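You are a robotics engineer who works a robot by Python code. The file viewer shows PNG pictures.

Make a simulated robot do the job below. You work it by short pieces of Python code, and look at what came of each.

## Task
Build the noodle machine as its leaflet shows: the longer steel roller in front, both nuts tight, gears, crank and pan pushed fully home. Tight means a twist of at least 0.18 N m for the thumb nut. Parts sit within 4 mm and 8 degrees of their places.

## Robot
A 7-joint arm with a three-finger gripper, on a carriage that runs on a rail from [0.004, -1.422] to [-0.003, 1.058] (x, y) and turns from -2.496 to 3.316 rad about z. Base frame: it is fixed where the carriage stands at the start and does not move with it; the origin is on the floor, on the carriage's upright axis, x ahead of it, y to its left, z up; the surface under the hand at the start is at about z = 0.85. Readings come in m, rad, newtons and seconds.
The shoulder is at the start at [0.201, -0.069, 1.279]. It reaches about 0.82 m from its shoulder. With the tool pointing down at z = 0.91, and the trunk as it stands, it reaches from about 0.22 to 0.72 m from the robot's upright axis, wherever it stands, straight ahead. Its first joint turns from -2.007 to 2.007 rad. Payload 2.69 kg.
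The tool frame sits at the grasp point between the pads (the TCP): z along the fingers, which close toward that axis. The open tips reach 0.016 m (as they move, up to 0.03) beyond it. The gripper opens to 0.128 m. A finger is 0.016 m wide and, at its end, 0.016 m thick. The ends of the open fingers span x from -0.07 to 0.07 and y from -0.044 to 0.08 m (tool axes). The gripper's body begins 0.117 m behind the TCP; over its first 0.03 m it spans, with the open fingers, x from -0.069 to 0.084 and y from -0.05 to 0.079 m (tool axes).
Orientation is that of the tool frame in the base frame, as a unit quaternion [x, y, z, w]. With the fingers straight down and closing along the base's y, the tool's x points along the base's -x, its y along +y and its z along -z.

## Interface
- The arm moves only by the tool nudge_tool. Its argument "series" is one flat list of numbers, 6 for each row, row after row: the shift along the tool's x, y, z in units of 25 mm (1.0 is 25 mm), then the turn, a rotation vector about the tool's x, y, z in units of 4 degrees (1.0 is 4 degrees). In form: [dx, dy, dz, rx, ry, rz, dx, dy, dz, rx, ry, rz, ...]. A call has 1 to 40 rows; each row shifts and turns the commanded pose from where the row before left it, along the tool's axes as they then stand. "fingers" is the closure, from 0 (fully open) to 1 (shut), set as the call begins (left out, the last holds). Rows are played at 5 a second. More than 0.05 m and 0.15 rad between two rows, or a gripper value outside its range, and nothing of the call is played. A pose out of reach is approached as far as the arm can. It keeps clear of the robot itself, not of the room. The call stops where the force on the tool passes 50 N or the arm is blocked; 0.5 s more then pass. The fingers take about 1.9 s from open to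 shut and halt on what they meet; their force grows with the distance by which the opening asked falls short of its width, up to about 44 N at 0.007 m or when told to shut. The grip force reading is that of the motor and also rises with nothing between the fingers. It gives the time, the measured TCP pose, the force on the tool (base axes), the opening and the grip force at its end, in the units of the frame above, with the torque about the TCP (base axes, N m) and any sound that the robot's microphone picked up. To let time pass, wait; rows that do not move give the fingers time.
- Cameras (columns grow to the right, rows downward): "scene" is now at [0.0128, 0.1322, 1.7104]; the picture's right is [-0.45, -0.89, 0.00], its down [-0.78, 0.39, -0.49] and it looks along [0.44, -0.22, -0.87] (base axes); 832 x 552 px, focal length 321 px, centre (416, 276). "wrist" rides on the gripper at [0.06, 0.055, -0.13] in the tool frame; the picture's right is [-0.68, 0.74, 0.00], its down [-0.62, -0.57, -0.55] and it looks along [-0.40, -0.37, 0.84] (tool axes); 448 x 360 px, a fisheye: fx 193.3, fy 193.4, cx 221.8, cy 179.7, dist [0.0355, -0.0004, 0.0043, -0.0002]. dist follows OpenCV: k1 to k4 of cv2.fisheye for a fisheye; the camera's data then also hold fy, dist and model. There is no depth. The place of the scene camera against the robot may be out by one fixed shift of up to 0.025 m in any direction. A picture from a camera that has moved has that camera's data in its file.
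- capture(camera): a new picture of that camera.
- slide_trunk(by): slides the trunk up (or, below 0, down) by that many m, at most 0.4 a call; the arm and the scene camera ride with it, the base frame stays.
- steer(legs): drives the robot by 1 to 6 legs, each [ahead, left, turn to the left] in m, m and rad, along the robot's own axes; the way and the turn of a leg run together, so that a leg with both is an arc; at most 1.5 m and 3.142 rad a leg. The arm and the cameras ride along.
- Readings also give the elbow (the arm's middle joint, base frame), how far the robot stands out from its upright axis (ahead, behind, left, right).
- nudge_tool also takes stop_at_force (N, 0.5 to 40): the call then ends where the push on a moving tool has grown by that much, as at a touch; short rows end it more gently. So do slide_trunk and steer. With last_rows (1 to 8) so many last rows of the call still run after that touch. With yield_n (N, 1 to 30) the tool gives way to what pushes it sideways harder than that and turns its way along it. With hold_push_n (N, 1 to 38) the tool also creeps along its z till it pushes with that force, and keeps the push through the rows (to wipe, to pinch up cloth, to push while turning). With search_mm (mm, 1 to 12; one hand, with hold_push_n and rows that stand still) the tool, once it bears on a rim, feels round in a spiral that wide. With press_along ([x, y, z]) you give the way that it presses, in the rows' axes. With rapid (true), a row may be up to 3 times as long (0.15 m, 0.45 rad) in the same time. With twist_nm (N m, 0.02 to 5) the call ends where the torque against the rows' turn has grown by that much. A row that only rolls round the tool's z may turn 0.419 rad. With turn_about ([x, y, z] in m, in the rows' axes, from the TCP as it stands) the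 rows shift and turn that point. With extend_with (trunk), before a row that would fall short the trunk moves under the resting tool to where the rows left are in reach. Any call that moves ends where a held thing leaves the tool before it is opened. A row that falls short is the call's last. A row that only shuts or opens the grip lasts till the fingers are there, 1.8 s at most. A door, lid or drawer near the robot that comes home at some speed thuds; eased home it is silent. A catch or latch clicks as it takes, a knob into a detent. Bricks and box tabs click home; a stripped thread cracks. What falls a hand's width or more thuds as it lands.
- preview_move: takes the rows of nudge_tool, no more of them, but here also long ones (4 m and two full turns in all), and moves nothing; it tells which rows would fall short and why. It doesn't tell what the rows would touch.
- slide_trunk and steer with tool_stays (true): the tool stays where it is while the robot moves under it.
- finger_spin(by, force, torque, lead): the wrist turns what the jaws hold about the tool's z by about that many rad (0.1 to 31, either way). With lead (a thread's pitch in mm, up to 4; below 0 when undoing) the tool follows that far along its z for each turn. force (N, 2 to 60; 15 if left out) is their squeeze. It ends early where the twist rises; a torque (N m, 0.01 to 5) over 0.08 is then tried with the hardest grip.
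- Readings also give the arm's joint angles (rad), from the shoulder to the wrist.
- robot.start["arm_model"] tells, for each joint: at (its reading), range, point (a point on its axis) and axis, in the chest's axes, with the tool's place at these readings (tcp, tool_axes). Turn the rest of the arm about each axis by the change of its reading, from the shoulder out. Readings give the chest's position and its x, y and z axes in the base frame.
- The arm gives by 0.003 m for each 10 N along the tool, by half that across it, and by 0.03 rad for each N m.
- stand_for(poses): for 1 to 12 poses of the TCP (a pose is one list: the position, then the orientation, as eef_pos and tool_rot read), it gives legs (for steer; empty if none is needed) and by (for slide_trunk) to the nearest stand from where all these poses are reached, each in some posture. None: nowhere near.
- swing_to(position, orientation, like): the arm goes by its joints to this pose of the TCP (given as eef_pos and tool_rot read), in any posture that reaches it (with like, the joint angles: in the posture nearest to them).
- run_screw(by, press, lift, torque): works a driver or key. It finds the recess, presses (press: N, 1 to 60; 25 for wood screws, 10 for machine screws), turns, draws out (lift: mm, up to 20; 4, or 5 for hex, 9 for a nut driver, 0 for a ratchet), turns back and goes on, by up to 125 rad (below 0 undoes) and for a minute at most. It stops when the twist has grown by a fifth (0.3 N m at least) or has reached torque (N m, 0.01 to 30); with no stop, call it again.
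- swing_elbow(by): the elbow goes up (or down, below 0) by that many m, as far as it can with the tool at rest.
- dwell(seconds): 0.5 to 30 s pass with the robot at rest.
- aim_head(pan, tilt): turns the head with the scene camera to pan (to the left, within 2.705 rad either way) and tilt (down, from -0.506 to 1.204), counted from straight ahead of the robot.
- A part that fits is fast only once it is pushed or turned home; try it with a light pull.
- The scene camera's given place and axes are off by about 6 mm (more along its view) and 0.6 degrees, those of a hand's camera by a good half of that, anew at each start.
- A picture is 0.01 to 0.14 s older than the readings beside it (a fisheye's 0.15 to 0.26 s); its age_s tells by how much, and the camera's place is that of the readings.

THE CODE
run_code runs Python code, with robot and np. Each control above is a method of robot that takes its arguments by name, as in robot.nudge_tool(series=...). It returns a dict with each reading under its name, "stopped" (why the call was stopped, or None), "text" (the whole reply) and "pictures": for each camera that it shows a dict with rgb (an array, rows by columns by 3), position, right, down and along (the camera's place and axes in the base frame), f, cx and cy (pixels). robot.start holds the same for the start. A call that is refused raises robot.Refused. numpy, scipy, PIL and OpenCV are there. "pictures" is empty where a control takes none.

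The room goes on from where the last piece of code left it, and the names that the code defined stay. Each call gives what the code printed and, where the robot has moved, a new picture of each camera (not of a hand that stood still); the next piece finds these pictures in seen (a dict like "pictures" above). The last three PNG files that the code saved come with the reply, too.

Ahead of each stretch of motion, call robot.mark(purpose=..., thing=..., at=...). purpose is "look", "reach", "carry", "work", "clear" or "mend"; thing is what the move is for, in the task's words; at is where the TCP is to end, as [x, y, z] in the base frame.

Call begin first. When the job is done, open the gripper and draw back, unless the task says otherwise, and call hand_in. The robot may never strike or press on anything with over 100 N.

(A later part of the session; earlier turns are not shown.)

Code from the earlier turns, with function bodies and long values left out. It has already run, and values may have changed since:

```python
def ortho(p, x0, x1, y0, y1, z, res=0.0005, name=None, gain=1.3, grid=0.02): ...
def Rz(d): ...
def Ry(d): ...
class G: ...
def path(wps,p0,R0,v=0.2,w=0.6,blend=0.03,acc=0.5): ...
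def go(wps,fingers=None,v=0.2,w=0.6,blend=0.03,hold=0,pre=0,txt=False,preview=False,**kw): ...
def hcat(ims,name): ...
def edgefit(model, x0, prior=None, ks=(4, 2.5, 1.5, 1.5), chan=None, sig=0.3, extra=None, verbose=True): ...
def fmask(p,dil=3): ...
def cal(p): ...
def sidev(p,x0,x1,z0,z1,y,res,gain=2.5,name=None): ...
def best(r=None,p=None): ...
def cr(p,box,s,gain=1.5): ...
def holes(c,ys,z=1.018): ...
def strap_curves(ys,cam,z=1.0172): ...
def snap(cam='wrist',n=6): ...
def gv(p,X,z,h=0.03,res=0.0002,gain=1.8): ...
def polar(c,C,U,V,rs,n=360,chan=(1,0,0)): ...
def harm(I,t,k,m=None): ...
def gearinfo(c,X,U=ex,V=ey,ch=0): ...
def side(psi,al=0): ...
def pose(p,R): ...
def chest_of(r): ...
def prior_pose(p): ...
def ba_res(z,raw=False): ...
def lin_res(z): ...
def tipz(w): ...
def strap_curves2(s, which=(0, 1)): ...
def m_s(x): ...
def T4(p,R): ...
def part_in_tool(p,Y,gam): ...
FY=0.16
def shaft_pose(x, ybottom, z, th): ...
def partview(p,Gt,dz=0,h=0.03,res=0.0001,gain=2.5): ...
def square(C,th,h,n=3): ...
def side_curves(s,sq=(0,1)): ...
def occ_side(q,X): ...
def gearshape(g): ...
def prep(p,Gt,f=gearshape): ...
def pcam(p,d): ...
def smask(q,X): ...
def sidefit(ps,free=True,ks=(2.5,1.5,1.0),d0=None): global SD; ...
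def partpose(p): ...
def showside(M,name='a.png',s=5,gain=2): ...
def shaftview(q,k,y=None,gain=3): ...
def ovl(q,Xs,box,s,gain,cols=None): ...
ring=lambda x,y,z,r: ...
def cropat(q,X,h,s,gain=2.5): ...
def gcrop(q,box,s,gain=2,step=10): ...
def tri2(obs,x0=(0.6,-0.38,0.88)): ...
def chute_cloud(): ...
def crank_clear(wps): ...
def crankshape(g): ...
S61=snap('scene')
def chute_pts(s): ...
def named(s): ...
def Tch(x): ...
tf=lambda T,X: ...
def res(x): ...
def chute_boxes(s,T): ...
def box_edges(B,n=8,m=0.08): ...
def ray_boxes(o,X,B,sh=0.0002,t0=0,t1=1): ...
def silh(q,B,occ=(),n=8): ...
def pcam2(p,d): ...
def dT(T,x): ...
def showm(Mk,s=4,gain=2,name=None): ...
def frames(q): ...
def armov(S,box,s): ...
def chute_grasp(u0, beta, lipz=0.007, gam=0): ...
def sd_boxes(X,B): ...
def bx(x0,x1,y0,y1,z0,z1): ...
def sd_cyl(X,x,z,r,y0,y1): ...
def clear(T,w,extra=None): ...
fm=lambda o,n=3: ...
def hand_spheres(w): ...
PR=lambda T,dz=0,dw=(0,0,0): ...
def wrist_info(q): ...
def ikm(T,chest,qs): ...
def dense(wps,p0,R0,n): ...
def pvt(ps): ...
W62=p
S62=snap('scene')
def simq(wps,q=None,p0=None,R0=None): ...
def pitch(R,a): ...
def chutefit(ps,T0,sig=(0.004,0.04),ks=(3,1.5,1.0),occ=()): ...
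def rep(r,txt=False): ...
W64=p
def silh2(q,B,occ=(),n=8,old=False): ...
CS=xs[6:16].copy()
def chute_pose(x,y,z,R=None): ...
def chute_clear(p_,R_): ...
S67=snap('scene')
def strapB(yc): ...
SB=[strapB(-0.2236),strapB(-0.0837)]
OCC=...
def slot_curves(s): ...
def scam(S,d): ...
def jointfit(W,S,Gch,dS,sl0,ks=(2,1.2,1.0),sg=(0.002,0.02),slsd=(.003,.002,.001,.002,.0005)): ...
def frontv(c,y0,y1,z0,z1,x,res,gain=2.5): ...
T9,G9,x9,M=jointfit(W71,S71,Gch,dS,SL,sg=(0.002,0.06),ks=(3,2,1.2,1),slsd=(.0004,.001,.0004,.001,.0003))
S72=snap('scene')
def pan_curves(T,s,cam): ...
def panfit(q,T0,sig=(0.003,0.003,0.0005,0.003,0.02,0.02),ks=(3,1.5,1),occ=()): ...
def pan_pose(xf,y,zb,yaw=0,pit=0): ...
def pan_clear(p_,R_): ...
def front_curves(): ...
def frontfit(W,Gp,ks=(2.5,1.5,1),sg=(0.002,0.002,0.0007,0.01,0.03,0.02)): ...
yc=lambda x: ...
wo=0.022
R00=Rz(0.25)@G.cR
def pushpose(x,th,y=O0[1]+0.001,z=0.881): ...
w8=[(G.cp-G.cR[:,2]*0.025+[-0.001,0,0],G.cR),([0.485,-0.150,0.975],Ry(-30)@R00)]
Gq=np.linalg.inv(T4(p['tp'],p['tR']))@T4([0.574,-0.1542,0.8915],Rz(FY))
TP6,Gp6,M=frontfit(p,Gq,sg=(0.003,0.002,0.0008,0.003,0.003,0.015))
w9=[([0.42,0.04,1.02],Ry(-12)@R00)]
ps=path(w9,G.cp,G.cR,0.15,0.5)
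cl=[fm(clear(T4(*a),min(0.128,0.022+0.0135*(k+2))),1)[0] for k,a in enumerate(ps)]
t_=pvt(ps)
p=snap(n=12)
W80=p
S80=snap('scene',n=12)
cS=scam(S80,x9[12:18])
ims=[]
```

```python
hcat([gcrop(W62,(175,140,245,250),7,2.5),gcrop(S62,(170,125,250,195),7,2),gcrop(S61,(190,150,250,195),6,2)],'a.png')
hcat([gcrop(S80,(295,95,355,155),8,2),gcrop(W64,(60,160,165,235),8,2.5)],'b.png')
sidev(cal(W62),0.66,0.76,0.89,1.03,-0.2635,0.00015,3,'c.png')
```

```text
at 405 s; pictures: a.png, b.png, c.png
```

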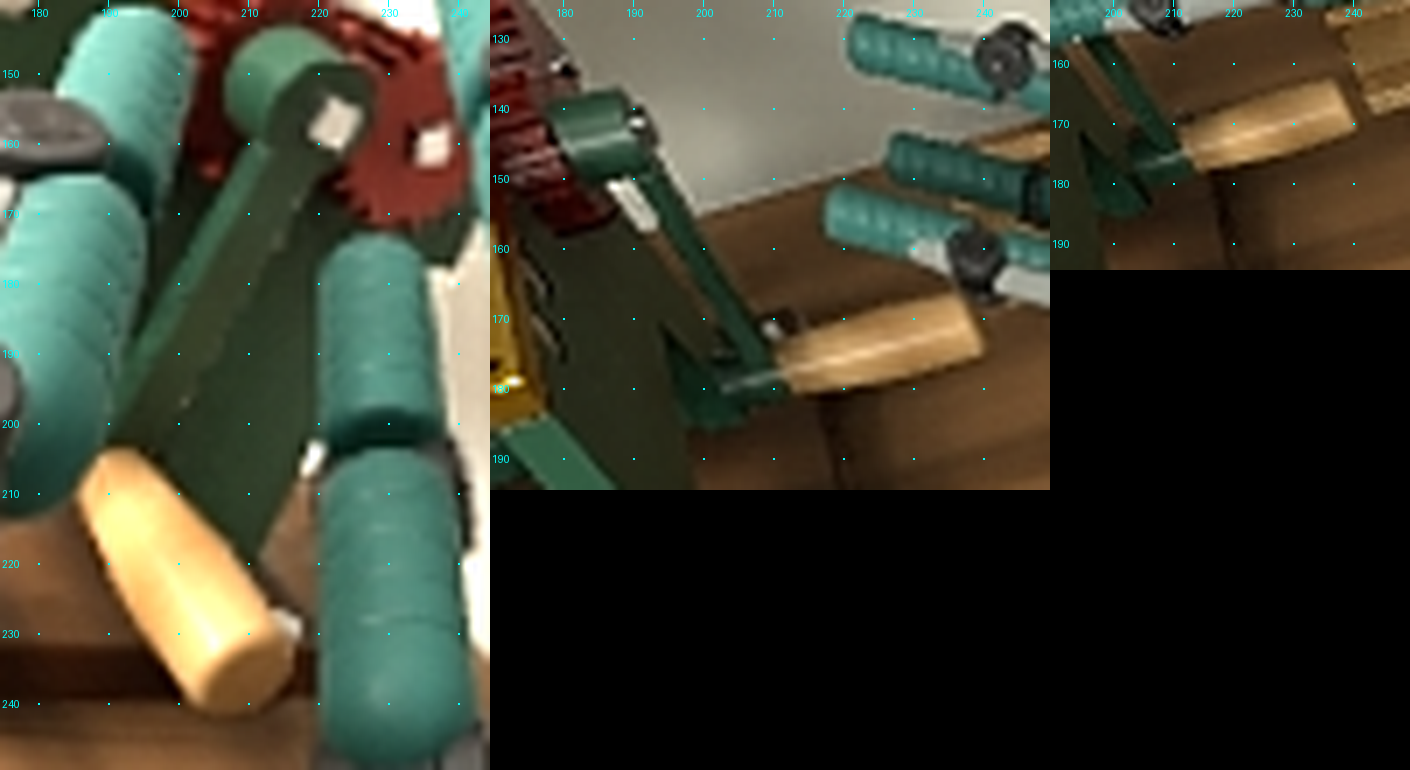

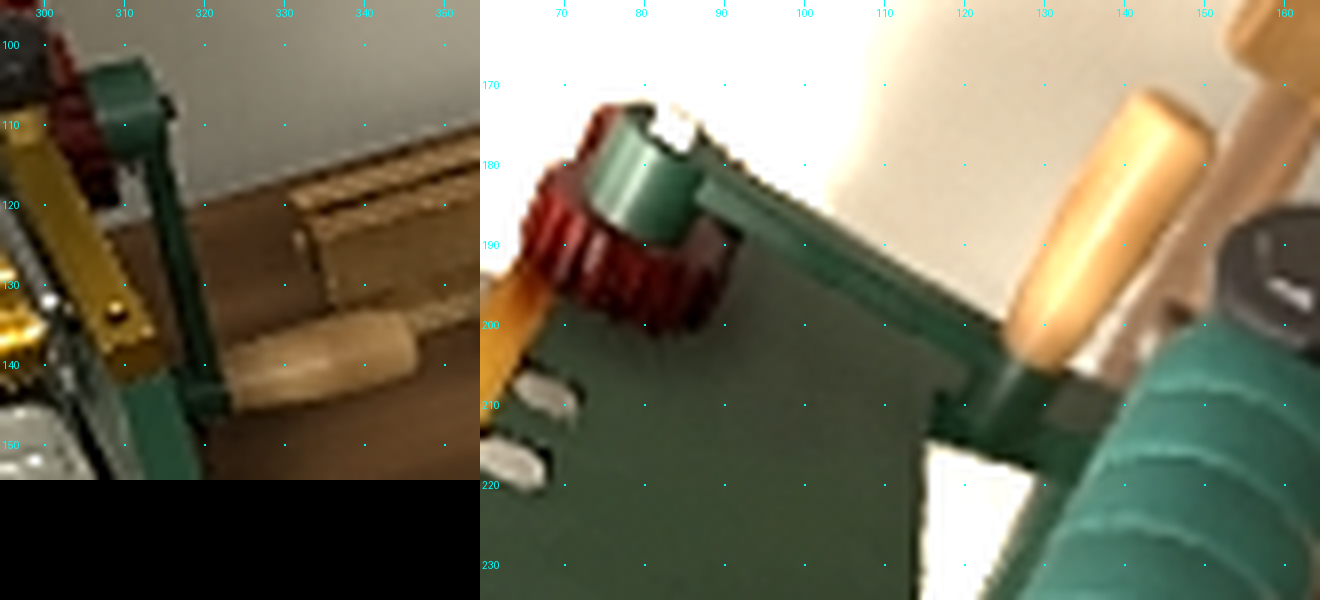

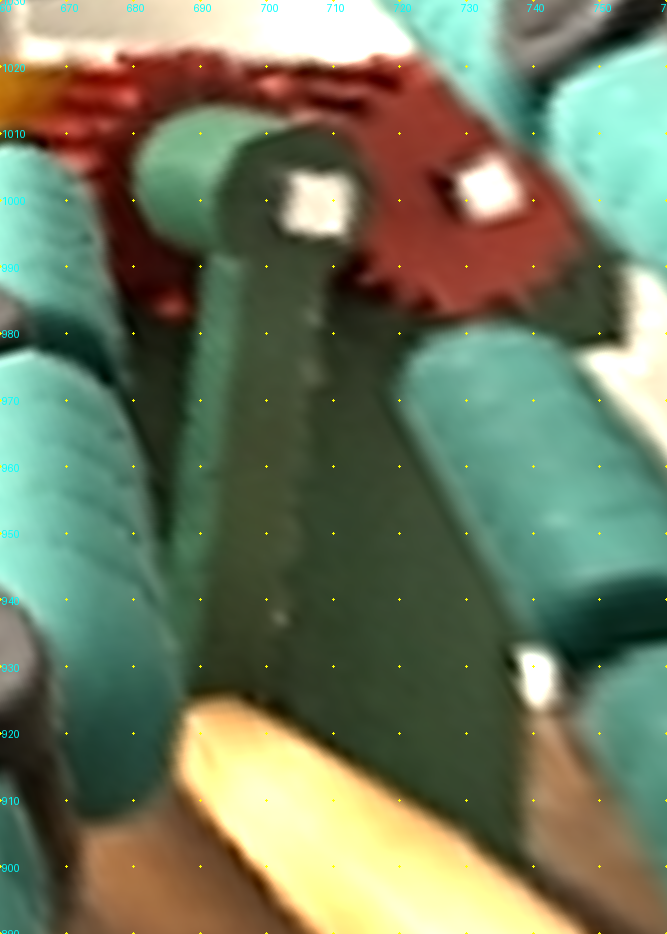

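Request:
hand_in()

```text
Handed in.
```

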